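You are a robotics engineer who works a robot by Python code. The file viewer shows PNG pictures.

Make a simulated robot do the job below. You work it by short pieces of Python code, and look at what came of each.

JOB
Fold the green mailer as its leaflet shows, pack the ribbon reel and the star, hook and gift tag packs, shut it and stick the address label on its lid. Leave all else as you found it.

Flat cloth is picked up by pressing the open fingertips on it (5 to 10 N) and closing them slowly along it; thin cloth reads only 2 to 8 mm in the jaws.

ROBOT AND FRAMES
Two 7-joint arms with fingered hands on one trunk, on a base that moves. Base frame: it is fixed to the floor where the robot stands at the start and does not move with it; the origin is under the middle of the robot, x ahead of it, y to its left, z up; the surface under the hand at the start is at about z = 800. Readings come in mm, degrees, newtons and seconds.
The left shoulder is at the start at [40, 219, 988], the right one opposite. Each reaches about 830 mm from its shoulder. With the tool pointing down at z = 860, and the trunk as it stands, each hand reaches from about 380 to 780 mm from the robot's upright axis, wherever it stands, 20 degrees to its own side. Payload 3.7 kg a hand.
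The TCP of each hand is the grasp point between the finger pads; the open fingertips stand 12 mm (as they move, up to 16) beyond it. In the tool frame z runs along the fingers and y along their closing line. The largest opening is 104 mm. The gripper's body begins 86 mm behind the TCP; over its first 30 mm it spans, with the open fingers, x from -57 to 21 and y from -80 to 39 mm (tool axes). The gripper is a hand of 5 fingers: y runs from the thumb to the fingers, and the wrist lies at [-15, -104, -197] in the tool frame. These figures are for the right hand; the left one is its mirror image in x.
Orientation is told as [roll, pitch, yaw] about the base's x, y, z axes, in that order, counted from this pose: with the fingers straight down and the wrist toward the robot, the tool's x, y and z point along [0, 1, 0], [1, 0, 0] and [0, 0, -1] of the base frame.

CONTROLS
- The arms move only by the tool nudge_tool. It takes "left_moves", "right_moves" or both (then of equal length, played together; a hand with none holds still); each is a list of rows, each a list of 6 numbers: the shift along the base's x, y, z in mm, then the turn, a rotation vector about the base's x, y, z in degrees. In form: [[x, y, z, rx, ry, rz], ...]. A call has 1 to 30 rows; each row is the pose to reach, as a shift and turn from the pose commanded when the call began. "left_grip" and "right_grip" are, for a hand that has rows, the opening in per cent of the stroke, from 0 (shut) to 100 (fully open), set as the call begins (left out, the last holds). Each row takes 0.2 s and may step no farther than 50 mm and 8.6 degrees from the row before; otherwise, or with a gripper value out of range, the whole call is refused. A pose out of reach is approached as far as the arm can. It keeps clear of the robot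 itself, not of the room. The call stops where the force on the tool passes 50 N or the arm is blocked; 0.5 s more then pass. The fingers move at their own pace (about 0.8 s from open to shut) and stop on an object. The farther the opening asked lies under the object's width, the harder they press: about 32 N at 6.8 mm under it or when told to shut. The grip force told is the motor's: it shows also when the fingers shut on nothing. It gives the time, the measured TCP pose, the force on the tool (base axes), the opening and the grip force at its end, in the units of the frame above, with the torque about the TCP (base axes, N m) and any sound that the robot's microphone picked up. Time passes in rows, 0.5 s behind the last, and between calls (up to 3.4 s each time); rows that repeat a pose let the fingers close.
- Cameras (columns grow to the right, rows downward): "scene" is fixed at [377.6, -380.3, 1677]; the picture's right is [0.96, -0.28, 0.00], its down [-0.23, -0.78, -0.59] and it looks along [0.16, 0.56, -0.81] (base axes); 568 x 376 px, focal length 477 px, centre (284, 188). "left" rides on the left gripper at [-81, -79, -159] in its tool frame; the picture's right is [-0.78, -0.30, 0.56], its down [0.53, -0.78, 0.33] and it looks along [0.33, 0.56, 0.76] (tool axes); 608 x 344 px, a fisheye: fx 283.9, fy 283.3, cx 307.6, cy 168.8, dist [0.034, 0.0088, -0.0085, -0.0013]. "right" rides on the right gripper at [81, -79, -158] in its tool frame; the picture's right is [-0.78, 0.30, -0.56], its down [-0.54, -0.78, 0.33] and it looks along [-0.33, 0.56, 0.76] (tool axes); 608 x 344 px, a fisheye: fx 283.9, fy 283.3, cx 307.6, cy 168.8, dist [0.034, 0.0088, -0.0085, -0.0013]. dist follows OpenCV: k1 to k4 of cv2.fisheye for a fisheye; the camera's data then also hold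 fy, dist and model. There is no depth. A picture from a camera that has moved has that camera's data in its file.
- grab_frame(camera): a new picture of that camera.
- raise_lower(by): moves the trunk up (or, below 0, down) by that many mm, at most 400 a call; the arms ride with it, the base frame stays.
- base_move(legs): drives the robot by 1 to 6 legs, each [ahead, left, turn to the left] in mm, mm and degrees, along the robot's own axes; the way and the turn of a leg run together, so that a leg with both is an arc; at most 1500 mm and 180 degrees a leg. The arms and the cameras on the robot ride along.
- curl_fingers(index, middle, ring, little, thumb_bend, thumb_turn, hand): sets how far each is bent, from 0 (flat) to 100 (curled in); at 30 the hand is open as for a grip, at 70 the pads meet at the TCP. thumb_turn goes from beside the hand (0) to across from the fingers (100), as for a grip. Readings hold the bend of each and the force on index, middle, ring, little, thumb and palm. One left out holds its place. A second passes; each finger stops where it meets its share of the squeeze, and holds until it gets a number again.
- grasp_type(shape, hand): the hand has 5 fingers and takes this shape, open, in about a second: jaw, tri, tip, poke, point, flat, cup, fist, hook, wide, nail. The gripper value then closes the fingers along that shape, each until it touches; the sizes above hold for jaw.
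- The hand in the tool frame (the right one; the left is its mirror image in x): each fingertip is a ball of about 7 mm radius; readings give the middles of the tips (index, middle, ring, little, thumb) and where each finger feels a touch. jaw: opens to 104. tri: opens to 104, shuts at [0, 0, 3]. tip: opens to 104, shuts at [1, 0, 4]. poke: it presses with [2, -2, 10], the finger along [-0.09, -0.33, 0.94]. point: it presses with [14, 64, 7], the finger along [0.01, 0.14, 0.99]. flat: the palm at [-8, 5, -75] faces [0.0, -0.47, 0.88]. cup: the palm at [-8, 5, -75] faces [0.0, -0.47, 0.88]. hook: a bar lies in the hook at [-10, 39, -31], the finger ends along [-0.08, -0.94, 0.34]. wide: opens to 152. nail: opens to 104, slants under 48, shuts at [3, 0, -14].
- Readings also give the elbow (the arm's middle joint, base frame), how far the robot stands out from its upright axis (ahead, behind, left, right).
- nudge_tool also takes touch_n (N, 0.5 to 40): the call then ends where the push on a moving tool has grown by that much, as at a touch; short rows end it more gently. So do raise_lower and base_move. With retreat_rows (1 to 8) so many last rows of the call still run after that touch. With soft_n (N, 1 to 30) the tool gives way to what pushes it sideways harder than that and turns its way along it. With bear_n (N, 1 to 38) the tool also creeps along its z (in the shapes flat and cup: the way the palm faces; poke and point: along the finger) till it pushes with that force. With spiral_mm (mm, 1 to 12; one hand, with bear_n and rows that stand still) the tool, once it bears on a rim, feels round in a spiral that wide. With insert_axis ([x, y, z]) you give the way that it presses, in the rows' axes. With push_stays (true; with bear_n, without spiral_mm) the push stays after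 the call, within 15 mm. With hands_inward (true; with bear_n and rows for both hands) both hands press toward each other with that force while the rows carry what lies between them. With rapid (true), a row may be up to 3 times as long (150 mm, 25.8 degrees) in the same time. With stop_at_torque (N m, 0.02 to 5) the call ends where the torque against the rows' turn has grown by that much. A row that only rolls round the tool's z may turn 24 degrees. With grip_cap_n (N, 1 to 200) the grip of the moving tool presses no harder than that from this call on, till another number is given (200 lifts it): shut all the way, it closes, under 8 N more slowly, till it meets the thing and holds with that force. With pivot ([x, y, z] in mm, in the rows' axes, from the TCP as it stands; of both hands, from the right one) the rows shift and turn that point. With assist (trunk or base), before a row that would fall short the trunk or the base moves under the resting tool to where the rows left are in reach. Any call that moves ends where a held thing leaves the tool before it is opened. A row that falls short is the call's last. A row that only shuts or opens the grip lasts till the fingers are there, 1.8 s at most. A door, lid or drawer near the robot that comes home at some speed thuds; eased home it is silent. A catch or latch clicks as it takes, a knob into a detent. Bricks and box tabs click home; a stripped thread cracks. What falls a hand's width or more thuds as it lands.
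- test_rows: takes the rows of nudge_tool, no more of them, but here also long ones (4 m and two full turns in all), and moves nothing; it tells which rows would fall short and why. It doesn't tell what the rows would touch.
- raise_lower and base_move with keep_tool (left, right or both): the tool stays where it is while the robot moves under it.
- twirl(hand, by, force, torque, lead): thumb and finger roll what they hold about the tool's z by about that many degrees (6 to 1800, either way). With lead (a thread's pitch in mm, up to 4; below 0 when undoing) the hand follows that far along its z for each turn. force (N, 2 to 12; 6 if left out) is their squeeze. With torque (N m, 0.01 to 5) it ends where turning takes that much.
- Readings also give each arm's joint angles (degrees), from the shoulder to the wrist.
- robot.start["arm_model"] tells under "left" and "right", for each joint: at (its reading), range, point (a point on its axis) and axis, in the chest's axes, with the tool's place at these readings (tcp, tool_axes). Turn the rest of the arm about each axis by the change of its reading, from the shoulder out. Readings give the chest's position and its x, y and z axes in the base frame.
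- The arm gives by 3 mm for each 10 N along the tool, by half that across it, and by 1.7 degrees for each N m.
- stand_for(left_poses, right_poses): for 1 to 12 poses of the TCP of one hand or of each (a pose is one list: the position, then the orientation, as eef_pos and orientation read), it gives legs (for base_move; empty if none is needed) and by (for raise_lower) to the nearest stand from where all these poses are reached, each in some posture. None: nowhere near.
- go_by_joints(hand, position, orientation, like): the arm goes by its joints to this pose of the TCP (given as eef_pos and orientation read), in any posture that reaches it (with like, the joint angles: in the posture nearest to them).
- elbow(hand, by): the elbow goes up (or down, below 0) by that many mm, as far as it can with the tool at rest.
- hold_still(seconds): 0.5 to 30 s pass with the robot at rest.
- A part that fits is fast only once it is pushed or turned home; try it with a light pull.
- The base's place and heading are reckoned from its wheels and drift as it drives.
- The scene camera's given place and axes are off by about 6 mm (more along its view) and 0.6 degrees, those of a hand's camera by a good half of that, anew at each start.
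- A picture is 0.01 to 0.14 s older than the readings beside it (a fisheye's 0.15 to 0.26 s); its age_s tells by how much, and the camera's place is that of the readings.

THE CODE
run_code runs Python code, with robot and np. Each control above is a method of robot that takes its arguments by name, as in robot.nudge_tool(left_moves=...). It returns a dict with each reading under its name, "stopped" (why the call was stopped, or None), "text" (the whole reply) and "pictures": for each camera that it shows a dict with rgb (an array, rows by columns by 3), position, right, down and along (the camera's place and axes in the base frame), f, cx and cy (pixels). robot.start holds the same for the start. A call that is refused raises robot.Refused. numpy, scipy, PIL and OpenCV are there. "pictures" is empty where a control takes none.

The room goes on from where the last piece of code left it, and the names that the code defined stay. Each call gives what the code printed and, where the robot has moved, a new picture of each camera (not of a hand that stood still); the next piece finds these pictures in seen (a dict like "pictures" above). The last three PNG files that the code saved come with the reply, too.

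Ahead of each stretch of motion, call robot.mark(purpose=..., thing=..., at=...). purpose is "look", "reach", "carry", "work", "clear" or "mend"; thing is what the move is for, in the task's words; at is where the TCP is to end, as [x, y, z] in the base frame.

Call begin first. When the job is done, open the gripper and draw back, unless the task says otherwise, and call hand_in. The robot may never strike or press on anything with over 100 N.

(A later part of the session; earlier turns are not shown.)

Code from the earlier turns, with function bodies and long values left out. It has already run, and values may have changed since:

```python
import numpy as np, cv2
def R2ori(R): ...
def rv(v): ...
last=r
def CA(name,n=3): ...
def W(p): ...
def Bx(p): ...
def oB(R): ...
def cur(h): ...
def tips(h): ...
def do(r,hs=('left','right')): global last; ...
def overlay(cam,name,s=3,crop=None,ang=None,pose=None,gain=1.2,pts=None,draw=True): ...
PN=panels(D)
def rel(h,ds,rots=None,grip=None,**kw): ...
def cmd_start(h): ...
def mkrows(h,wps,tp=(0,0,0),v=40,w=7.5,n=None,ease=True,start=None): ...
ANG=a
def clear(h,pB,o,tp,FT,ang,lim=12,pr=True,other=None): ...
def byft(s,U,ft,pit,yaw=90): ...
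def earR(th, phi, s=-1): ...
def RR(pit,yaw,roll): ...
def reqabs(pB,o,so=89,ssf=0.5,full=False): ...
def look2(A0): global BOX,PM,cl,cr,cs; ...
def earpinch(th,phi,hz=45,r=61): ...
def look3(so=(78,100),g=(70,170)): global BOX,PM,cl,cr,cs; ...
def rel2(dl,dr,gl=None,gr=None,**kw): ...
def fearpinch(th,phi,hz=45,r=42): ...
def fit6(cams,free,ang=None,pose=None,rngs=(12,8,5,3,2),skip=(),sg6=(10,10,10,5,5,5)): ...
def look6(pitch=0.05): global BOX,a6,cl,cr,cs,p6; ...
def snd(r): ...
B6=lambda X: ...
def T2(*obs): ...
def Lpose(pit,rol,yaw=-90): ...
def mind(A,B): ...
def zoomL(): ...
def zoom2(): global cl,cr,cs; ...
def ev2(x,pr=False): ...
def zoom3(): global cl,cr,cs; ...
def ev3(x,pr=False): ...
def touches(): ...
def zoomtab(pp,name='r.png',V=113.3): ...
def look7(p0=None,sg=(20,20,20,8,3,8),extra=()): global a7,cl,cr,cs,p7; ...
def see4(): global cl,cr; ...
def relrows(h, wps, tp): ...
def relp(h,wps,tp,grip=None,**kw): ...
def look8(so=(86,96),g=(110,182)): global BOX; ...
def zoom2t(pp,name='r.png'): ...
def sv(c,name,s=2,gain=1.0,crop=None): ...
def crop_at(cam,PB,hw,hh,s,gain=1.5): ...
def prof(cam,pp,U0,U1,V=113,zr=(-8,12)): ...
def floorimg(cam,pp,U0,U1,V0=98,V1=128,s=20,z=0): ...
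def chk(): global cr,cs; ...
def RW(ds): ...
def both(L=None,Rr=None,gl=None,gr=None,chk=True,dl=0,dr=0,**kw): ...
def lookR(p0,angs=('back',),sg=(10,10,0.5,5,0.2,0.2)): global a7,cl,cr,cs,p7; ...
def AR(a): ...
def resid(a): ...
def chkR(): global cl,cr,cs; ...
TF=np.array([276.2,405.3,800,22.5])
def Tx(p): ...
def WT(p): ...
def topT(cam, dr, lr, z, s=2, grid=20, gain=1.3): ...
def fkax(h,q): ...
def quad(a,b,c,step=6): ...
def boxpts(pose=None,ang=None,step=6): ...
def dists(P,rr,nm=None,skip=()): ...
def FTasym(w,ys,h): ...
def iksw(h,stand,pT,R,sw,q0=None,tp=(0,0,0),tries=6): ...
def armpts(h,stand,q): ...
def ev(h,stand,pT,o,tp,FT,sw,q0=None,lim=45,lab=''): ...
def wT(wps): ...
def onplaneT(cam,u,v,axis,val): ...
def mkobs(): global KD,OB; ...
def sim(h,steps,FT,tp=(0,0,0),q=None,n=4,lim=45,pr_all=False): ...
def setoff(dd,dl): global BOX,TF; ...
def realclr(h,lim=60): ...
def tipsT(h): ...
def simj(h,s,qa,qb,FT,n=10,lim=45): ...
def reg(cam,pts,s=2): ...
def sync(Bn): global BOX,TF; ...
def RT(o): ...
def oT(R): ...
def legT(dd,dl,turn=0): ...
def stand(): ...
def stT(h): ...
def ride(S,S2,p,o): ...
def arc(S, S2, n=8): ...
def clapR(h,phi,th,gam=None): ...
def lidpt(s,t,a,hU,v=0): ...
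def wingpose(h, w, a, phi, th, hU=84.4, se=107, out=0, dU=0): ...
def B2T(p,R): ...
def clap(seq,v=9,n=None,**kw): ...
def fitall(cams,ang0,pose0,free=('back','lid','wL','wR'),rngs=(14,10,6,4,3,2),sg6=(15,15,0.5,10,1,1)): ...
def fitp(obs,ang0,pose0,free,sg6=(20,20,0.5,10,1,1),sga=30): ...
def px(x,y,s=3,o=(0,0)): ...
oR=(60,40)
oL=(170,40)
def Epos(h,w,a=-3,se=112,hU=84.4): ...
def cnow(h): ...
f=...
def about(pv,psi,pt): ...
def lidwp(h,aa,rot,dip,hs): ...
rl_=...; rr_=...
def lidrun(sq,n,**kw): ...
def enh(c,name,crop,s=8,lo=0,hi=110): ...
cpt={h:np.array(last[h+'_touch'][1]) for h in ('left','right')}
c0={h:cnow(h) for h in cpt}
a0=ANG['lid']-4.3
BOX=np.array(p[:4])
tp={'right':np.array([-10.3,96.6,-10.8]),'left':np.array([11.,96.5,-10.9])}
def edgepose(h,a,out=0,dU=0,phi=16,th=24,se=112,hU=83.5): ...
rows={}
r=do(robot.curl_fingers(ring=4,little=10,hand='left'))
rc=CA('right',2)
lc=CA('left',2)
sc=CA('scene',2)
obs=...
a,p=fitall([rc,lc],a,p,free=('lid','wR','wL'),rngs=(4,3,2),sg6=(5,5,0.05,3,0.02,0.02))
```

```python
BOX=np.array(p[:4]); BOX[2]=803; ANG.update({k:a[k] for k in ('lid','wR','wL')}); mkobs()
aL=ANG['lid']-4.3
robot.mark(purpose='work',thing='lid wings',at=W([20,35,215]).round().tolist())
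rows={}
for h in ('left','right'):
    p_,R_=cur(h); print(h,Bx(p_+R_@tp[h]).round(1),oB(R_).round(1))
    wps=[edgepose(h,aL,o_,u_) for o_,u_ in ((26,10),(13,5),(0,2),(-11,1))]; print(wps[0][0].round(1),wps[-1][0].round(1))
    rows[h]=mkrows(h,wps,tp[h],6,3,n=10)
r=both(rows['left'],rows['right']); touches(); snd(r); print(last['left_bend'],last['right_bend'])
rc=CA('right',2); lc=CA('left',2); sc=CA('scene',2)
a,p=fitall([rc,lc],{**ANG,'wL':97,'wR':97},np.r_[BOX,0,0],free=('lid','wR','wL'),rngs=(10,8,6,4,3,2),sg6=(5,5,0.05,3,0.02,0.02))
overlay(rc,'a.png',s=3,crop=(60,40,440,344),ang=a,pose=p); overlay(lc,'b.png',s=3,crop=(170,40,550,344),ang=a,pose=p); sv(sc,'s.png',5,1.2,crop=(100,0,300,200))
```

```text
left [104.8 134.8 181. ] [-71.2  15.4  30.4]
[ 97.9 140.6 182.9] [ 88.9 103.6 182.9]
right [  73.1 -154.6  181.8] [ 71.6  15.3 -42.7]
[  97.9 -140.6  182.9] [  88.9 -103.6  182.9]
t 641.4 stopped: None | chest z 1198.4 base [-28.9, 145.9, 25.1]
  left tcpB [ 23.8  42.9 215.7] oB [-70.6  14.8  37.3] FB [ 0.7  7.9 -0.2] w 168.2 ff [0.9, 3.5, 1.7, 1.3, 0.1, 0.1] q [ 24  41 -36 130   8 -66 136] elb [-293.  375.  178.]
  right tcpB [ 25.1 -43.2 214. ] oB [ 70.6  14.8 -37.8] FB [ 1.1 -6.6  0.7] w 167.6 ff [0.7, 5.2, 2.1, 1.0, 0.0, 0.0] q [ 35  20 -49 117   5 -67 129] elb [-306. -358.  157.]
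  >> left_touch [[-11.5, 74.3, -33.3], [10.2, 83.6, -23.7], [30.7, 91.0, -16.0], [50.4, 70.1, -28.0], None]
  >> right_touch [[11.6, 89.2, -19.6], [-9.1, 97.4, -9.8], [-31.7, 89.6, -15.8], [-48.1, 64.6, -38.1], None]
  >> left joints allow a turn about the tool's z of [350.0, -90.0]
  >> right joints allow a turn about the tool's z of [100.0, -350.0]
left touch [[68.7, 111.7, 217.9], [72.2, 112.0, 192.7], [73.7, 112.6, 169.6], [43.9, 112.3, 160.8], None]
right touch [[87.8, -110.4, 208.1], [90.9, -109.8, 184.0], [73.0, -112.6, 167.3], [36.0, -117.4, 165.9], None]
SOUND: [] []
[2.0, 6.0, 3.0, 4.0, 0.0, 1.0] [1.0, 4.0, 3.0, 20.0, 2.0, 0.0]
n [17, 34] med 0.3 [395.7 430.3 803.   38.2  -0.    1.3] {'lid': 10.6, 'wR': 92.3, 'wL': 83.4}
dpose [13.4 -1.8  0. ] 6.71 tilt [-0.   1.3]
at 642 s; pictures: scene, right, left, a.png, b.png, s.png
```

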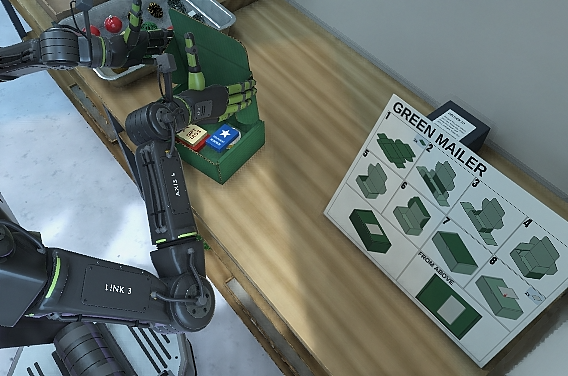

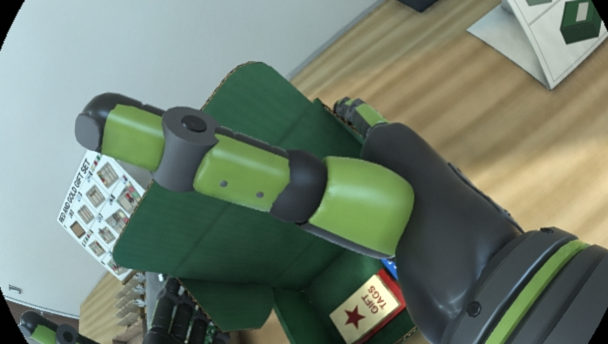

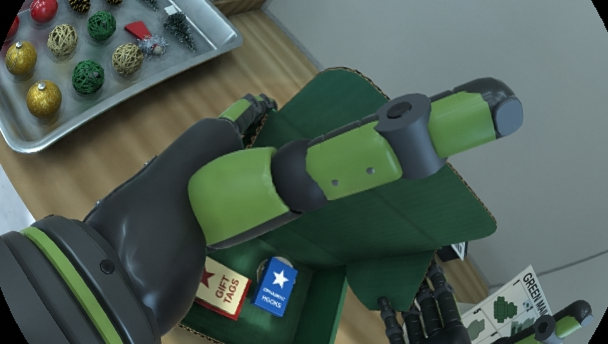

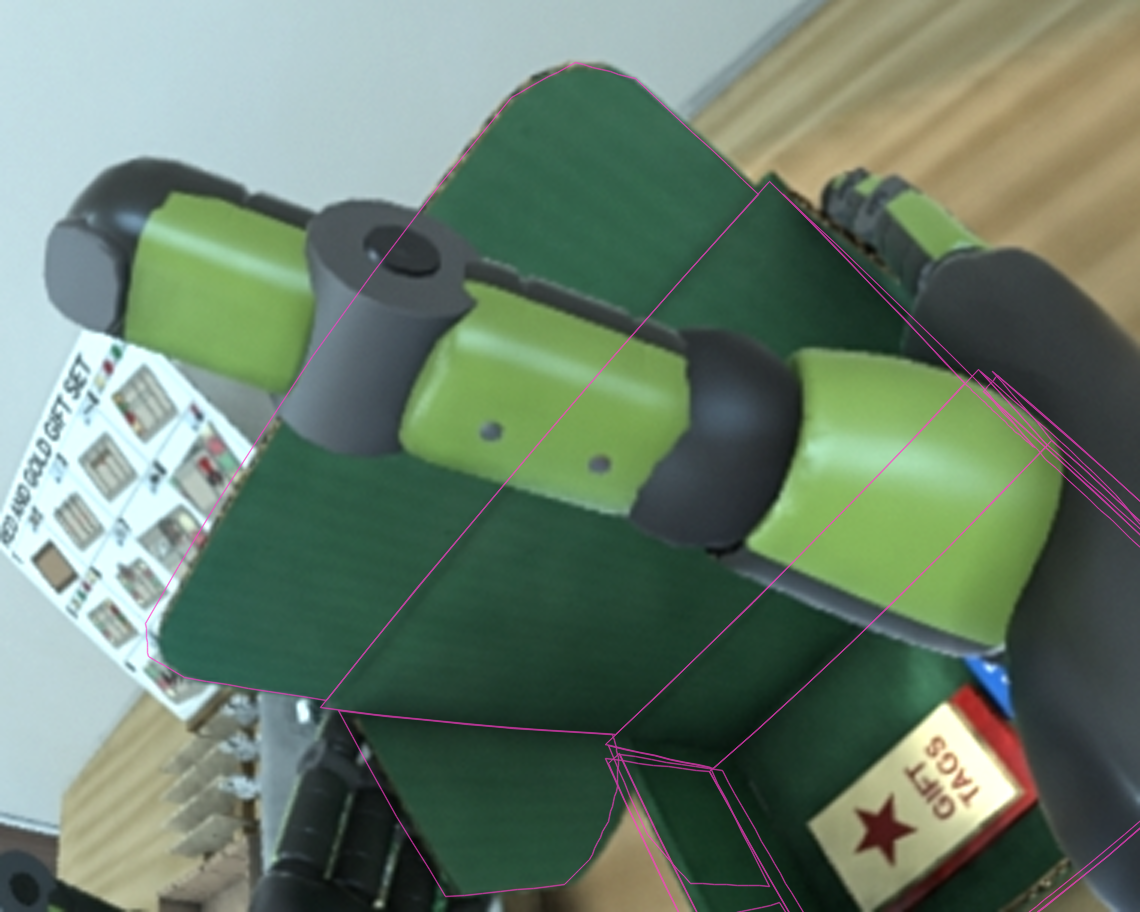

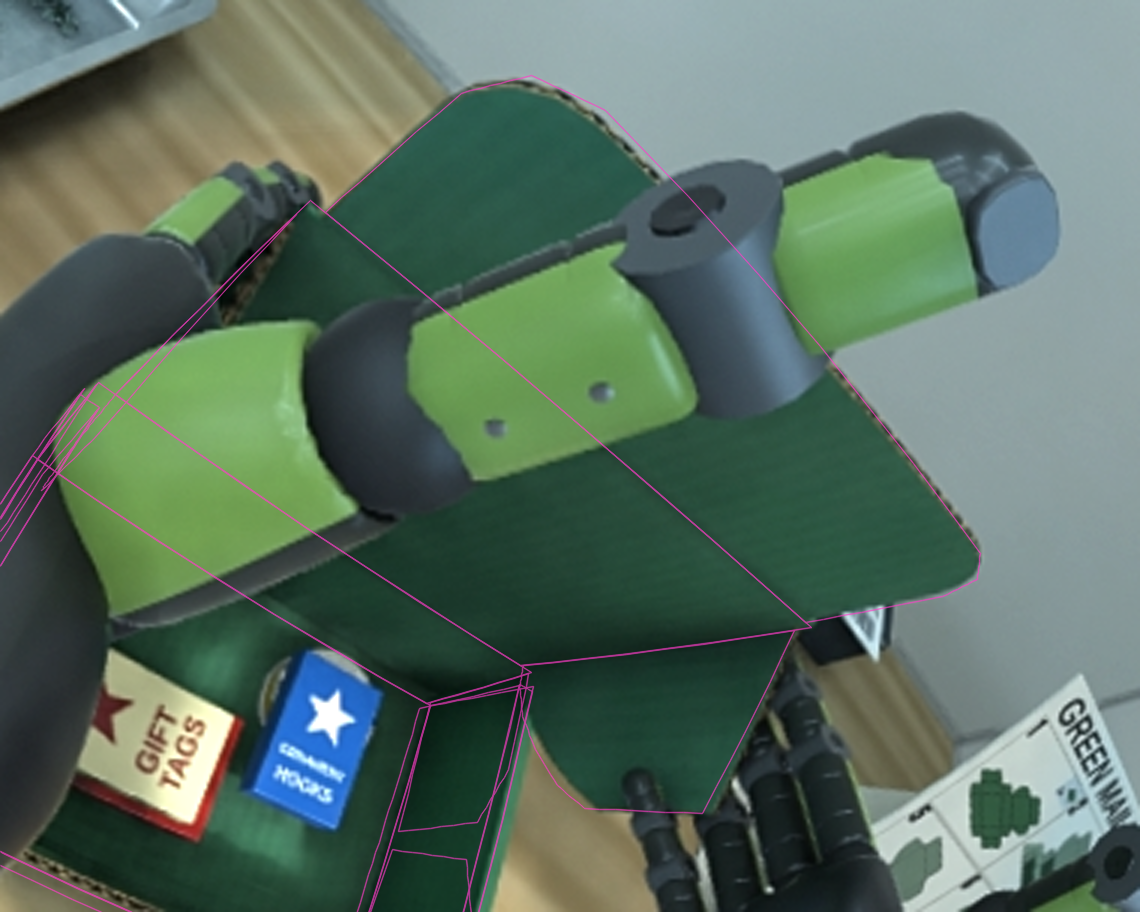

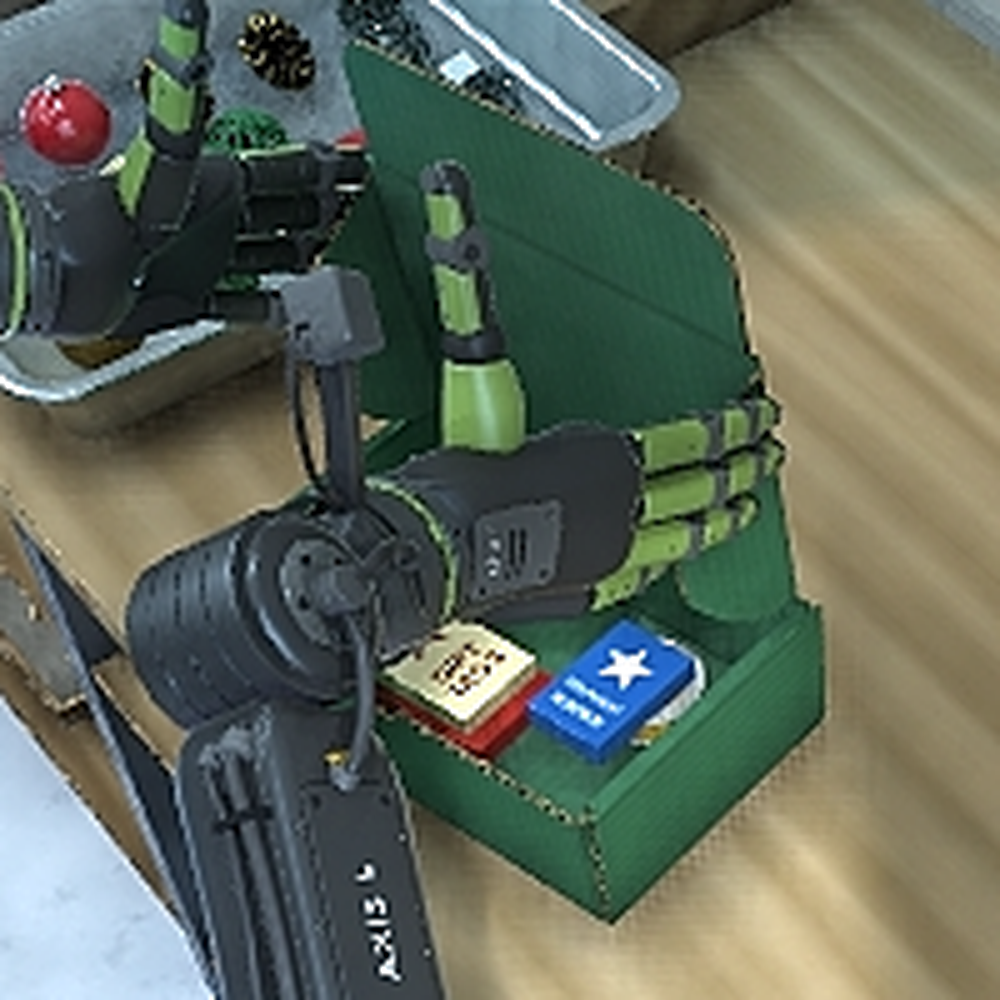

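```python
r=do(robot.curl_fingers(ring=7,little=80,hand='right'),('right',))
r=do(robot.curl_fingers(ring=5,little=18,hand='left')); touches(); print(last['left_bend'],last['right_bend'])
r=rel('left',[[4,0,0],[9,0,0],[14,-0.3,0],[19,-0.6,0],[23,-1,0]]); touches(); print(last['left_bend'],last['right_bend'],last['right_finger forces']); snd(r)
rc=CA('right',2); lc=CA('left',2); sc=CA('scene',2)
pn=np.r_[W([22,0,0])[:2],803,BOX[3]+1.5,0,0]
a,p=fitall([rc,lc],{**a,'wL':97,'wR':97,'lid':8},pn,free=('lid','wR','wL'),rngs=(12,8,6,4,3,2),sg6=(5,5,0.05,3,0.02,0.02))
overlay(rc,'a.png',s=3,crop=(60,40,440,344),ang=a,pose=p); overlay(lc,'b.png',s=3,crop=(170,40,550,344),ang=a,pose=p); sv(sc,'s.png',5,1.2,crop=(100,0,300,200))
```

```text
t 643.2 stopped: None | chest z 1198.4 base [-28.9, 145.9, 25.1]
  right tcpB [ 24.8 -42.3 214.9] oB [ 70.6  14.9 -37.5] FB [ 0.  -5.5  0.3] w 167.7 ff [0.1, 5.5, 0.1, 0.1, 0.0, 0.0] q [ 35  20 -49 117   5 -67 129] elb [-306. -358.  157.]
  >> left_mean force [-4.0, 5.94, 0.4]
  >> left_touch [[-11.4, 74.0, -31.2], [11.1, 82.7, -22.2], [31.0, 90.6, -14.5], [50.9, 66.4, -24.3], None]
  >> right_mean force [3.63, -5.29, 0.16]
  >> right_touch [None, [-8.1, 98.8, -9.9], None, None, None]
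t 644.6 stopped: None | chest z 1198.4 base [-28.9, 145.9, 25.1]
  left tcpB [ 23.7  41.2 213.9] oB [-70.3  14.8  37.1] FB [-0.5  5.3  0.4] w 168.2 ff [0.1, 3.5, 1.3, 1.4, 0.0, 0.0] q [ 24  41 -36 130   8 -66 136] elb [-291.  376.  181.]
  right tcpB [ 25.  -42.5 215. ] oB [ 70.6  15.  -37.7] FB [ 0.7 -5.4  0.9] w 168.3 ff [0.0, 5.2, 0.4, 0.1, 0.0, 0.0] q [ 35  20 -49 117   5 -67 129] elb [-306. -358.  157.]
  >> left_mean force [-3.65, 5.52, 0.09]
  >> left_touch [None, [10.1, 82.4, -22.0], [31.1, 90.2, -13.8], [47.9, 63.1, -20.2], None]
  >> right_mean force [3.79, -5.21, 0.35]
  >> right_touch [None, [-7.6, 99.1, -9.8], [-29.8, 87.2, -11.8], None, None]
left touch [None, [72.3, 108.1, 190.8], [74.1, 108.7, 167.0], [43.4, 100.1, 160.8], None]
right touch [None, [92.7, -109.8, 185.6], [73.8, -106.9, 169.1], None, None]
[1.0, 8.0, 5.0, 18.0, 0.0, 1.0] [0.0, 4.0, 7.0, 61.0, 2.0, 0.0]
t 646.2 stopped: None | chest z 1197.9 base [-28.9, 145.8, 25.1]
  left tcpB [ 46.9  39.6 214.1] oB [-70.4  14.8  37.2] FB [-1.   7.2 -0.5] w 168.1 ff [0.1, 3.7, 2.5, 1.7, 0.0, 0.0] q [ 28  40 -37 126  10 -64 135] elb [-280.  372.  182.]
  >> left_touch [None, [9.1, 83.1, -22.3], [30.9, 90.3, -13.7], [46.6, 63.1, -20.3], None]
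  >> right_touch [[12.3, 92.8, -16.6], [-7.9, 99.0, -9.2], None, None, None]
  >> left joints allow a turn about the tool's z of [350.0, -90.0]
left touch [None, [96.1, 107.2, 191.8], [97.4, 107.2, 167.3], [66.9, 98.5, 162.1], None]
right touch [[92.3, -110.7, 206.7], [92.8, -110.8, 184.3], None, None, None]
[1.0, 7.0, 4.0, 18.0, 0.0, 1.0] [1.0, 4.0, 7.0, 61.0, 2.0, 0.0] [1.5, 4.6, 0.0, 0.1, 0.0, 0.0]
SOUND: [] []
n [20, 27] med 0.21 [408.5 430.5 803.   34.4   0.    0. ] {'lid': 10.2, 'wR': 113.4, 'wL': 106.2}
dpose [24.3 -8.3  0. ] 2.88 tilt [0. 0.]
at 647 s; pictures: scene, left, a.png, b.png, s.png
```

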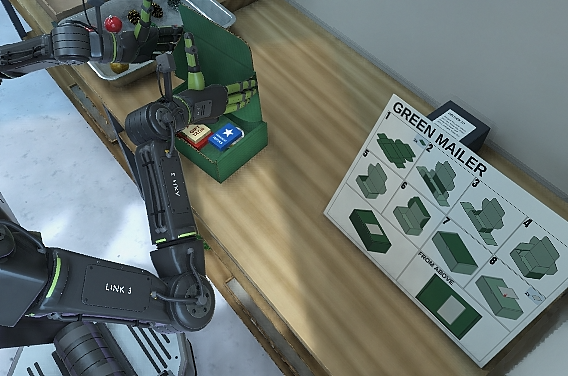

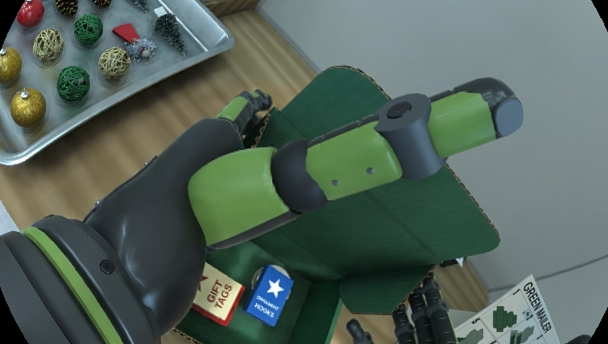

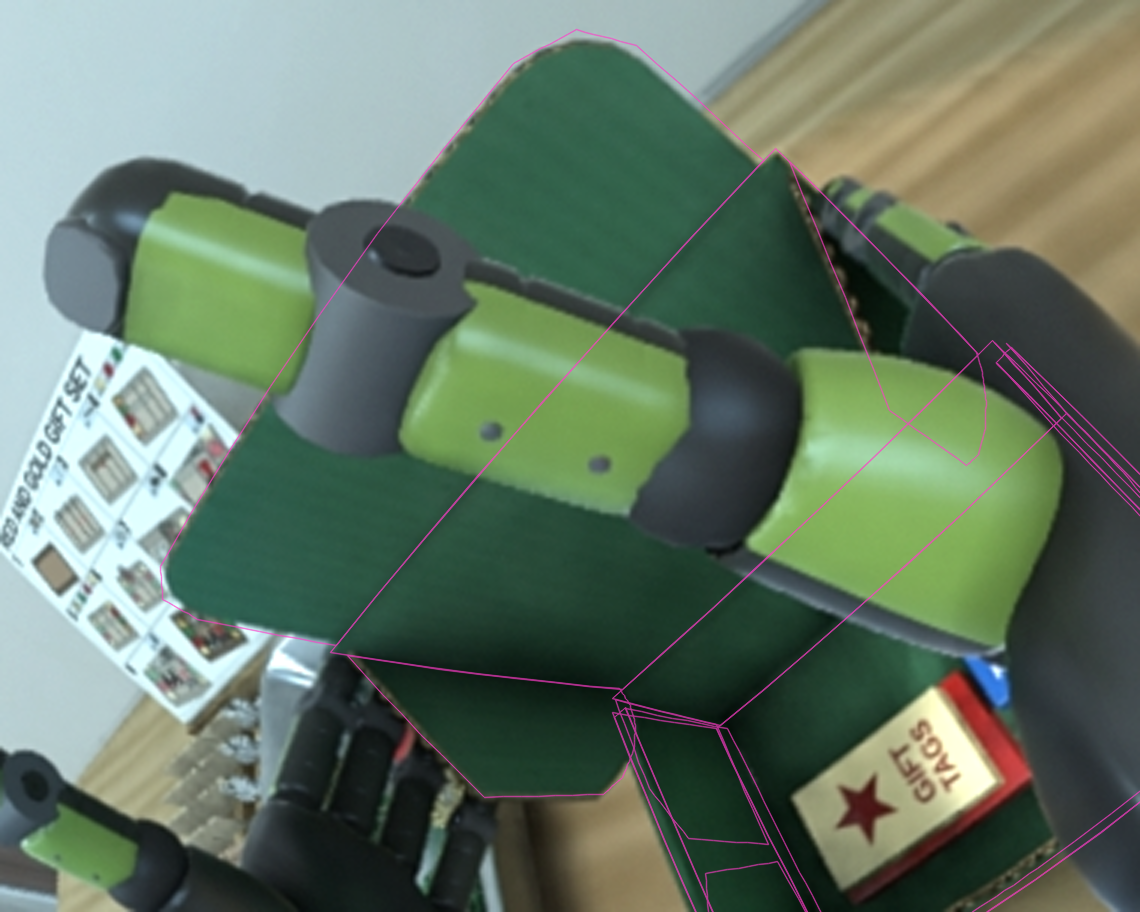

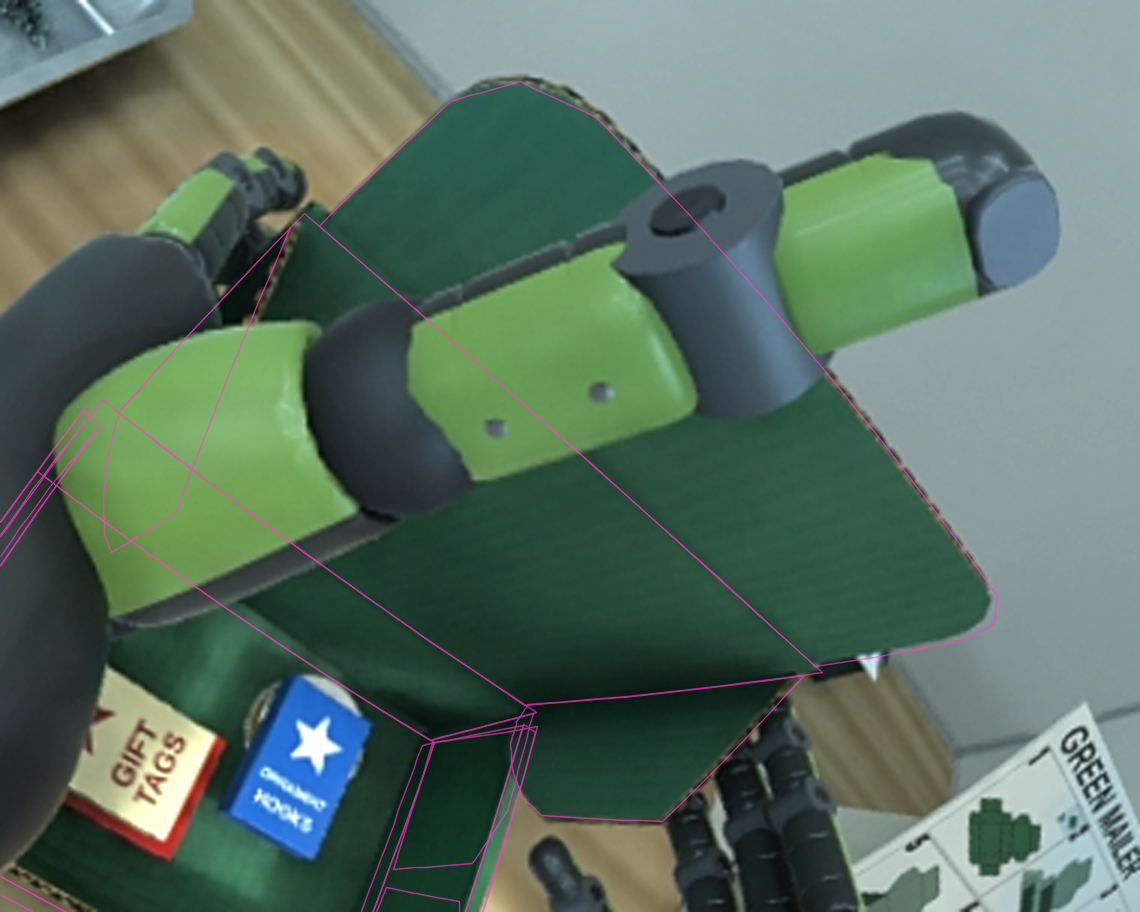

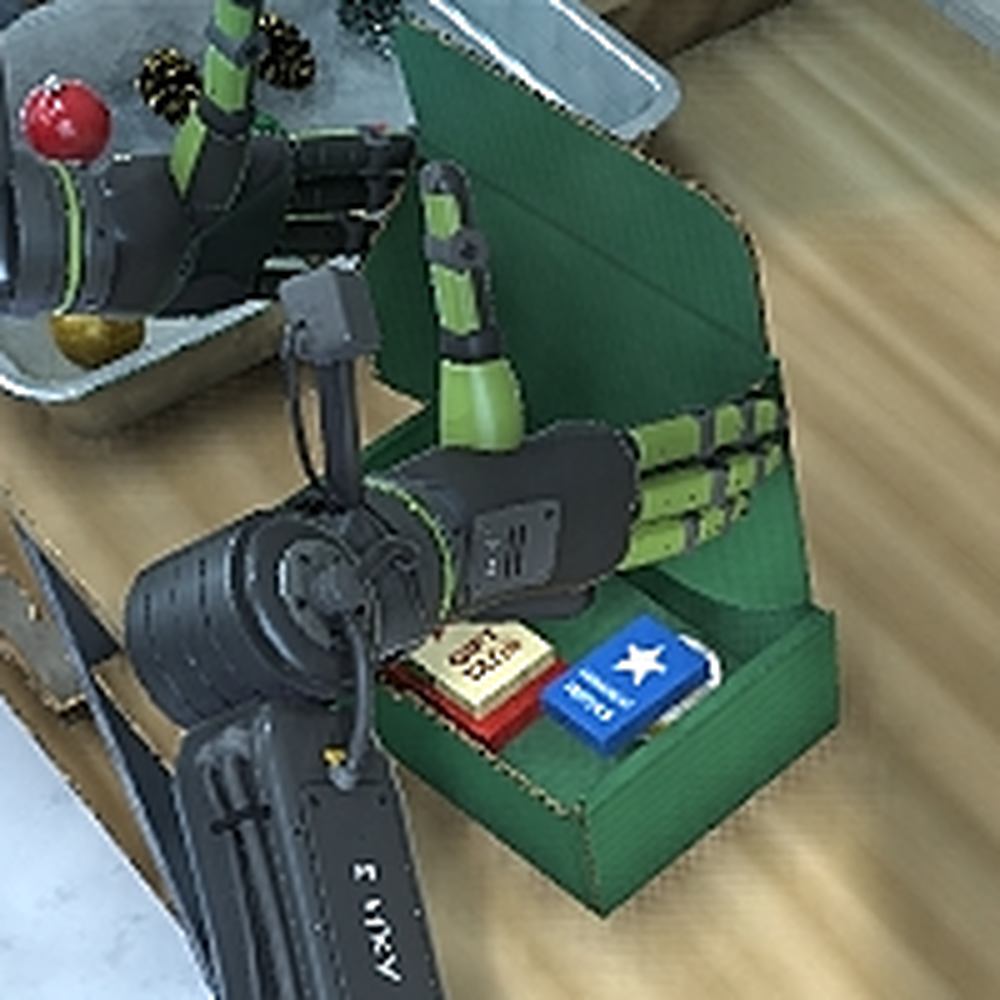

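```python
BOX=np.array(p[:4]); BOX[2]=803; ANG.update({k:a[k] for k in ('lid','wR','wL')}); mkobs()
aL=ANG['lid']-4.3; print(Tx(BOX[:3]),BOX[3]-TF[3],aL)
robot.mark(purpose='mend',thing='lid',at=W([15,-25,215]).round().tolist())
p_,R_=cur('right'); t0=Bx(p_+R_@tp['right']); o0_=oB(R_); print(t0,o0_,tips('right').round(1))
p_,R_=cur('left'); t1=Bx(p_+R_@tp['left']); o1_=oB(R_); print(t1,o1_,edgepose('left',aL,-11,7))
e=lambda o_,u_,ph: edgepose('right',aL,o_,u_+3,phi=ph)
wr=[(t0+[0,-12,0],o0_),([t0[0]+2,-137,t0[2]],o0_),e(26,2,18),e(24,6,16),e(12,3,9),e(0,1,4),e(-11,0,3)]
print([w[0].round() for w in wr])
rr_=mkrows('right',wr,tp['right'],7,3,n=18)
f=np.interp(np.arange(1,19),[0,2,5,9,13,18],[0,9,22,22,12,0]); rl_=RW([[0,x,0] for x in f])+np.r_[cmd_start('left')[0]*0,0,0,0]
r=both(rl_,rr_); touches(); snd(r); print(last['left_bend'],last['right_bend'])
rc=CA('right',2); lc=CA('left',2); sc=CA('scene',2)
a,p=fitall([rc,lc],{**ANG,'wL':103,'wR':98},np.r_[BOX,0,0],free=('lid','wR','wL'),rngs=(12,8,6,4,3,2),sg6=(5,5,0.05,3,0.02,0.02))
overlay(rc,'a.png',s=3,crop=(60,40,440,344),ang=a,pose=p); overlay(lc,'b.png',s=3,crop=(170,40,550,344),ang=a,pose=p); sv(sc,'s.png',5,1.2,crop=(100,0,300,200))
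```

```text
[129.  -44.6   3. ] 9.910659604939184 5.863058206390526
[  59.7 -105.7  183.3] [ 70.7  14.8 -40.8] [[  61.2 -112.2  207.9]
 [  61.9 -109.7  183.5]
 [  43.3 -107.2  167.7]
 [ -10.3  -56.6  175.4]
 [ -40.6  -65.3  351.8]]
[ 92.7 109.9 183. ] [-70.4  14.8  34.3] (array([ 93.5, 103.6, 182.7]), array([-71.2,  15.2,  36.5]))
Traceback (most recent call last):
  File "code393", line 8, in <module>
    print([w[0].round() for w in wr])
           ^^^^^^^^^^
AttributeError: 'list' object has no attribute 'round'. Did you mean: 'count'?
at 647 s; pictures: none, as the robot has not moved
```

```python
print([np.round(w[0]) for w in wr])
rr_=mkrows('right',wr,tp['right'],7,3,n=18)
f=np.interp(np.arange(1,19),[0,2,5,9,13,18],[0,9,22,22,12,0]); rl_=RW([[0,x,0] for x in f])
print((rr_[:,:3]@rv([0,0,BOX[3]])).round())
r=both(rl_,rr_); touches(); snd(r); print(last['left_bend'],last['right_bend'])
rc=CA('right',2); lc=CA('left',2); sc=CA('scene',2)
a,p=fitall([rc,lc],{**ANG,'wL':103,'wR':98},np.r_[BOX,0,0],free=('lid','wR','wL'),rngs=(12,8,6,4,3,2),sg6=(5,5,0.05,3,0.02,0.02))
overlay(rc,'a.png',s=3,crop=(60,40,440,344),ang=a,pose=p); overlay(lc,'b.png',s=3,crop=(170,40,550,344),ang=a,pose=p); sv(sc,'s.png',5,1.2,crop=(100,0,300,200))
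```

```text
[array([  60., -118.,  183.]), array([  62., -137.,  183.]), array([  92., -140.,  183.]), array([  95., -139.,  183.]), array([  92., -128.,  183.]), array([  89., -117.,  183.]), array([  88., -107.,  183.])]
[[ -0.  -3.   0.]
 [ -1.  -9.   0.]
 [ -1. -16.   0.]
 [ -0. -22.   0.]
 [  0. -28.   0.]
 [  1. -35.   0.]
 [  6. -38.   1.]
 [ 11. -40.   1.]
 [ 16. -41.   0.]
 [ 21. -43.   1.]
 [ 28. -42.   1.]
 [ 32. -36.   1.]
 [ 33. -29.   1.]
 [ 35. -22.   1.]
 [ 37. -13.   1.]
 [ 39.  -5.   1.]
 [ 39.   2.   1.]
 [ 39.   5.   1.]]
t 650.6 stopped: None | chest z 1198.8 base [-28.9, 145.8, 25.1]
  left tcpB [ 24.7  47.9 214.7] oB [-70.5  14.6  34.1] FB [ 0.3  8.6 -0.4] w 168.2 ff [0.1, 2.7, 2.4, 2.0, 0.0, 0.0] q [ 28  41 -37 126  10 -64 134] elb [-289.  395.  184.]
  right tcpB [ 37.1 -27.9 213.9] oB [ 71.2  15.  -48.9] FB [-0.8 -7.5  1.8] w 167.6 ff [2.0, 5.6, 0.1, 0.1, 0.0, 0.0] q [ 37  12 -50 109  -4 -71 133] elb [-328. -292.  153.]
  >> left_touch [None, [9.6, 81.0, -25.3], [30.5, 88.8, -15.3], [45.5, 59.2, -16.7], None]
  >> right_touch [[11.6, 69.9, -39.9], [-8.8, 79.6, -29.7], None, None, None]
  >> left joints allow a turn about the tool's z of [350.0, -90.0]
  >> right joints allow a turn about the tool's z of [100.0, -70.0]
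left touch [None, [74.3, 114.1, 193.7], [77.1, 113.1, 169.4], [47.0, 100.3, 163.7], None]
right touch [[59.9, -105.8, 218.8], [64.6, -106.5, 194.5], None, None, None]
SOUND: [] []
[2.0, 8.0, 4.0, 24.0, 0.0, 1.0] [0.0, 6.0, 2.0, 61.0, 2.0, 0.0]
n [17, 22] med 0.47 [406.8 435.5 803.   33.2   0.   -0. ] {'lid': 12.3, 'wR': 98.0, 'wL': 103.0}
dpose [ 1.5  5.1 -0. ] -1.23 tilt [ 0. -0.]
at 651 s; pictures: scene, right, a.png, b.png, s.png
```

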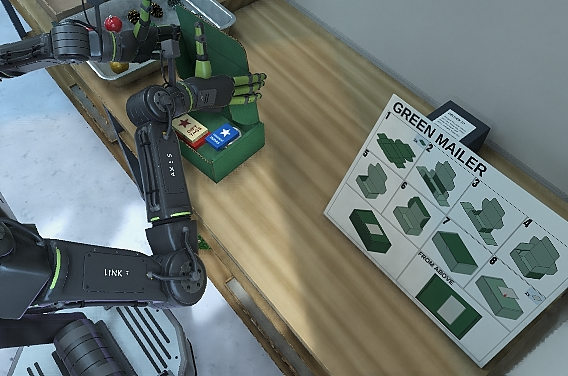

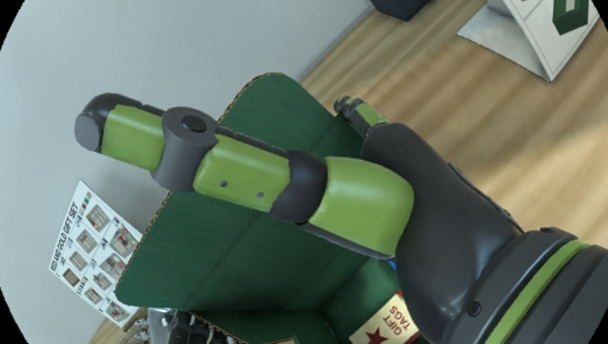

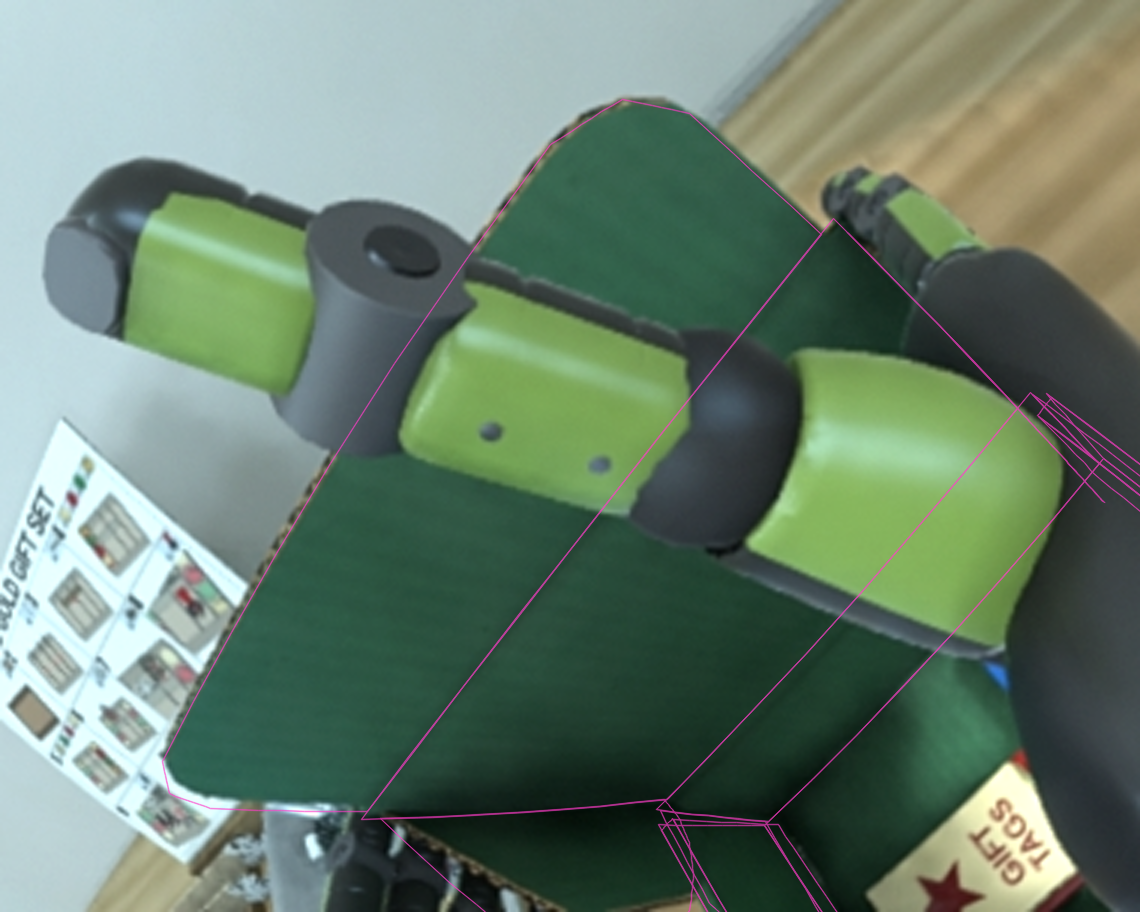

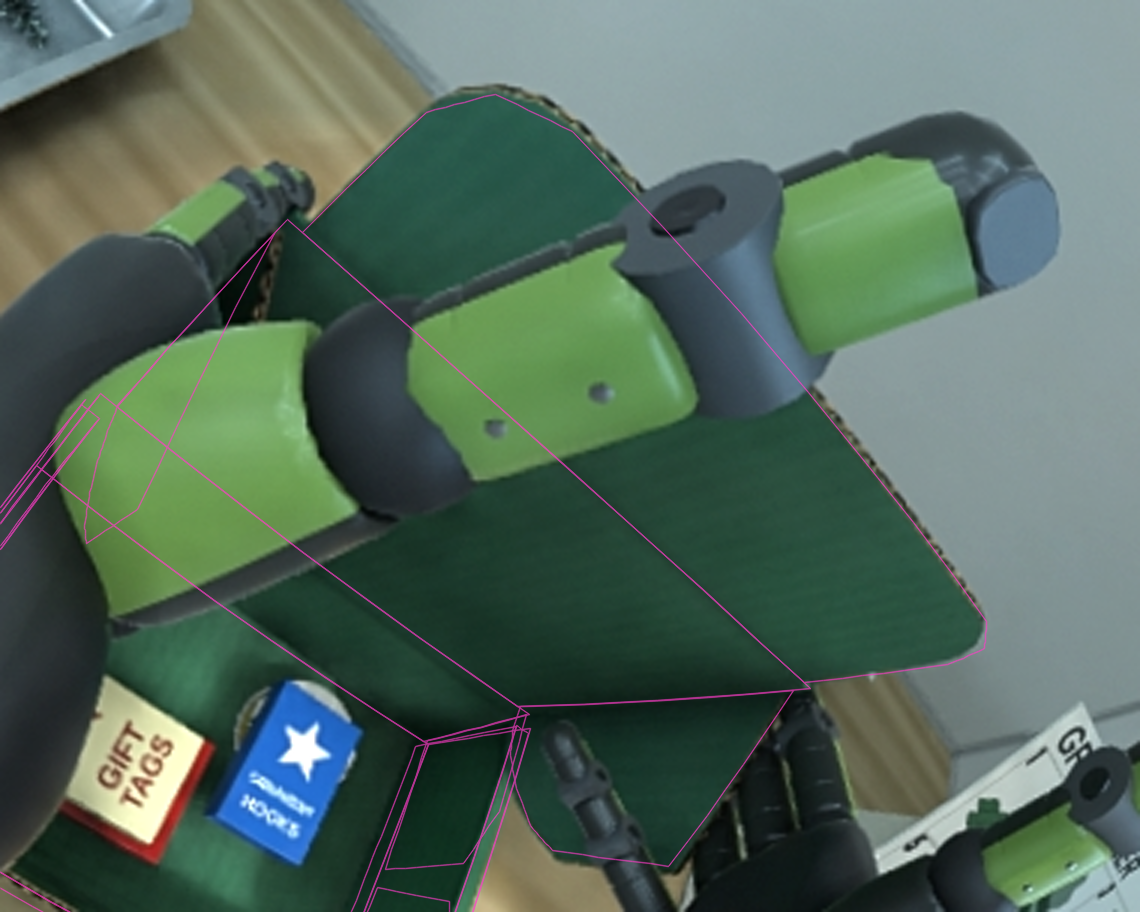

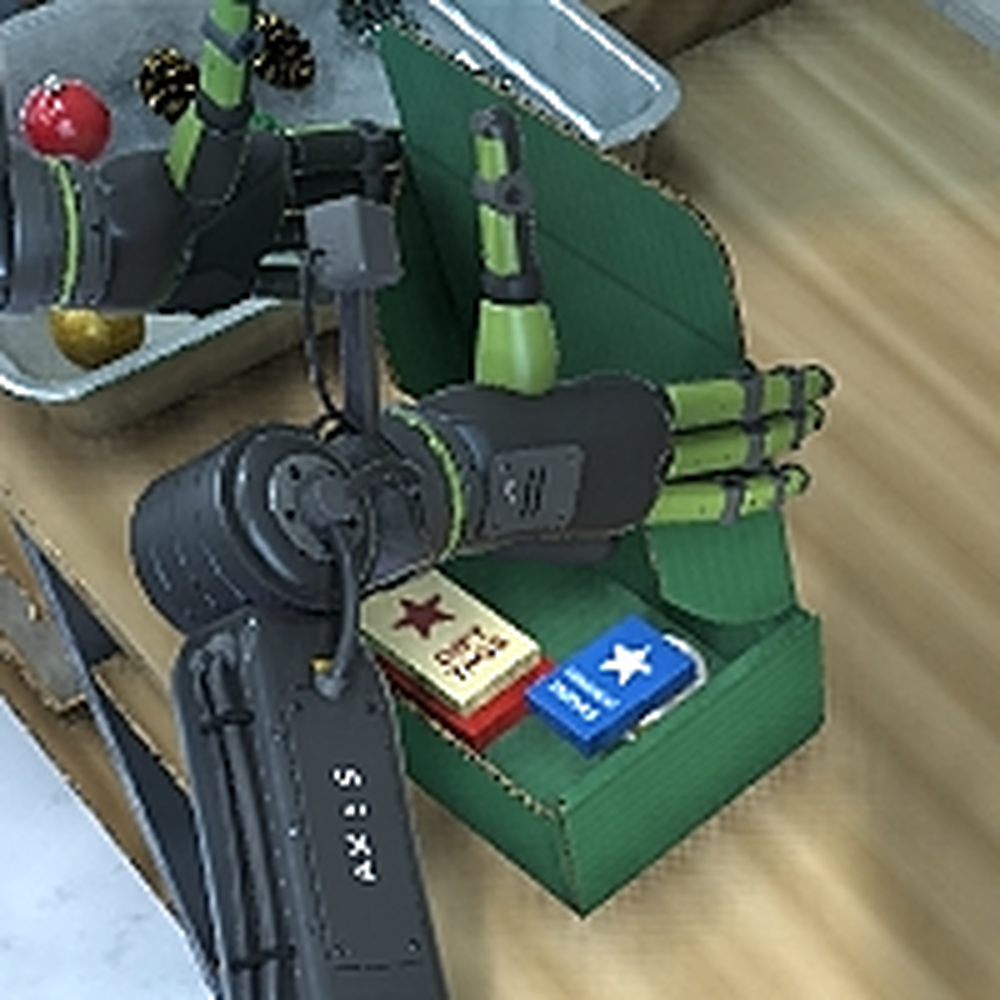

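```python
import inspect
for n,v in PN.items(): print(n,v)
cs=CA('scene',3); cl=CA('left',3); cr=CA('right',3)
overlay(cs,'s.png',4,(190,40,400,220),ang=a,pose=p)
overlay(cl,'l.png',2,None,ang=a,pose=p)
overlay(cr,'r.png',2,None,ang=a,pose=p)
```

```text
base (None, None, None, [(-77.78210102115234, -120.80985766744041), (-77.78210102115234, 120.80985766744041), (77.78210102115234, 120.80985766744041), (77.78210102115234, -120.80985766744041)], 'cccc')
front ('base', (-77.78210102115234, 0), (-1, 0), [(-77.78210102115234, -117.69130888241607), (-154.59105314171052, -117.69130888241607), (-154.59105314171052, -12), (-154.59105314171052, 12), (-154.59105314171052, 117.69130888241607), (-77.78210102115234, 117.69130888241607)], 'conocn')
back ('base', (77.78210102115234, 0), (1, 0), [(77.78210102115234, -117.69130888241607), (154.81626954732275, -117.69130888241607), (154.81626954732275, 117.69130888241607), (77.78210102115234, 117.69130888241607)], 'cccn')
lid ('back', (154.81626954732275, 0), (1, 0), [(154.81626954732275, -109.77109021853494), (306.7664333842038, -109.77109021853494), (306.7664333842038, 109.77109021853494), (154.81626954732275, 109.77109021853494)], 'cccn')
tuck ('lid', (306.7664333842038, 0), (1, 0), [(306.7664333842038, -105.19325113315512), (357.99230555447025, -105.19325113315512), (371.99230555447025, -99.19325113315512), (377.99230555447025, -85.19325113315512), (377.99230555447025, 85.19325113315512), (371.99230555447025, 99.19325113315512), (357.99230555447025, 105.19325113315512), (306.7664333842038, 105.19325113315512)], 'onnonnon')
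efL ('front', (0, 117.69130888241607), (0, 1), [(-80.78210102115234, 117.69130888241607), (-80.78210102115234, 191.0350256184325), (-136.59105314171052, 191.0350256184325), (-150.59105314171052, 167.0350256184325), (-152.59105314171052, 117.69130888241607)], 'nonnn')
ebL ('back', (0, 117.69130888241607), (0, 1), [(80.78210102115234, 117.69130888241607), (80.78210102115234, 191.0350256184325), (136.81626954732275, 191.0350256184325), (150.81626954732275, 167.0350256184325), (152.81626954732275, 117.69130888241607)], 'nonnn')
wL ('lid', (0, 109.77109021853494), (0, 1), [(156.81626954732275, 109.77109021853494), (159.81626954732275, 121.77109021853494), (168.81626954732275, 136.77109021853494), (183.81626954732275, 152.77109021853494), (203.81626954732275, 168.77109021853494), (221.81626954732275, 177.5946362066869), (276.7664333842038, 177.5946362066869), (299.7664333842038, 109.77109021853494)], 'nnnnnonn')
soL ('base', (0, 120.80985766744041), (0, 1), [(-77.78210102115234, 120.80985766744041), (-77.78210102115234, 197.5), (77.78210102115234, 197.5), (77.78210102115234, 120.80985766744041)], 'ncnn')
ssL ('soL', (0, 197.5), (0, 1), [(-74.78210102115234, 197.5), (-74.78210102115234, 206.0), (74.78210102115234, 206.0), (74.78210102115234, 197.5)], 'ncnn')
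siL ('ssL', (0, 206.0), (0, 1), [(-74.28210102115234, 206.0), (-71.78210102115234, 279.80587751085983), (-20, 279.80587751085983), (20, 279.80587751085983), (71.78210102115234, 279.80587751085983), (74.28210102115234, 206.0)], 'ononon')
efR ('front', (0, -117.69130888241607), (0, -1), [(-80.78210102115234, -117.69130888241607), (-80.78210102115234, -191.0350256184325), (-136.59105314171052, -191.0350256184325), (-150.59105314171052, -167.0350256184325), (-152.59105314171052, -117.69130888241607)], 'nonnn')
ebR ('back', (0, -117.69130888241607), (0, -1), [(80.78210102115234, -117.69130888241607), (80.78210102115234, -191.0350256184325), (136.81626954732275, -191.0350256184325), (150.81626954732275, -167.0350256184325), (152.81626954732275, -117.69130888241607)], 'nonnn')
wR ('lid', (0, -109.77109021853494), (0, -1), [(156.81626954732275, -109.77109021853494), (159.81626954732275, -121.77109021853494), (168.81626954732275, -136.77109021853494), (183.81626954732275, -152.77109021853494), (203.81626954732275, -168.77109021853494), (221.81626954732275, -177.5946362066869), (276.7664333842038, -177.5946362066869), (299.7664333842038, -109.77109021853494)], 'nnnnnonn')
soR ('base', (0, -120.80985766744041), (0, -1), [(-77.78210102115234, -120.80985766744041), (-77.78210102115234, -197.5), (77.78210102115234, -197.5), (77.78210102115234, -120.80985766744041)], 'ncnn')
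ssR ('soR', (0, -197.5), (0, -1), [(-74.78210102115234, -197.5), (-74.78210102115234, -206.0), (74.78210102115234, -206.0), (74.78210102115234, -197.5)], 'ncnn')
siR ('ssR', (0, -206.0), (0, -1), [(-74.28210102115234, -206.0), (-71.78210102115234, -279.80587751085983), (-20, -279.80587751085983), (20, -279.80587751085983), (71.78210102115234, -279.80587751085983), (74.28210102115234, -206.0)], 'ononon')
at 651 s; pictures: s.png, l.png, r.png
```

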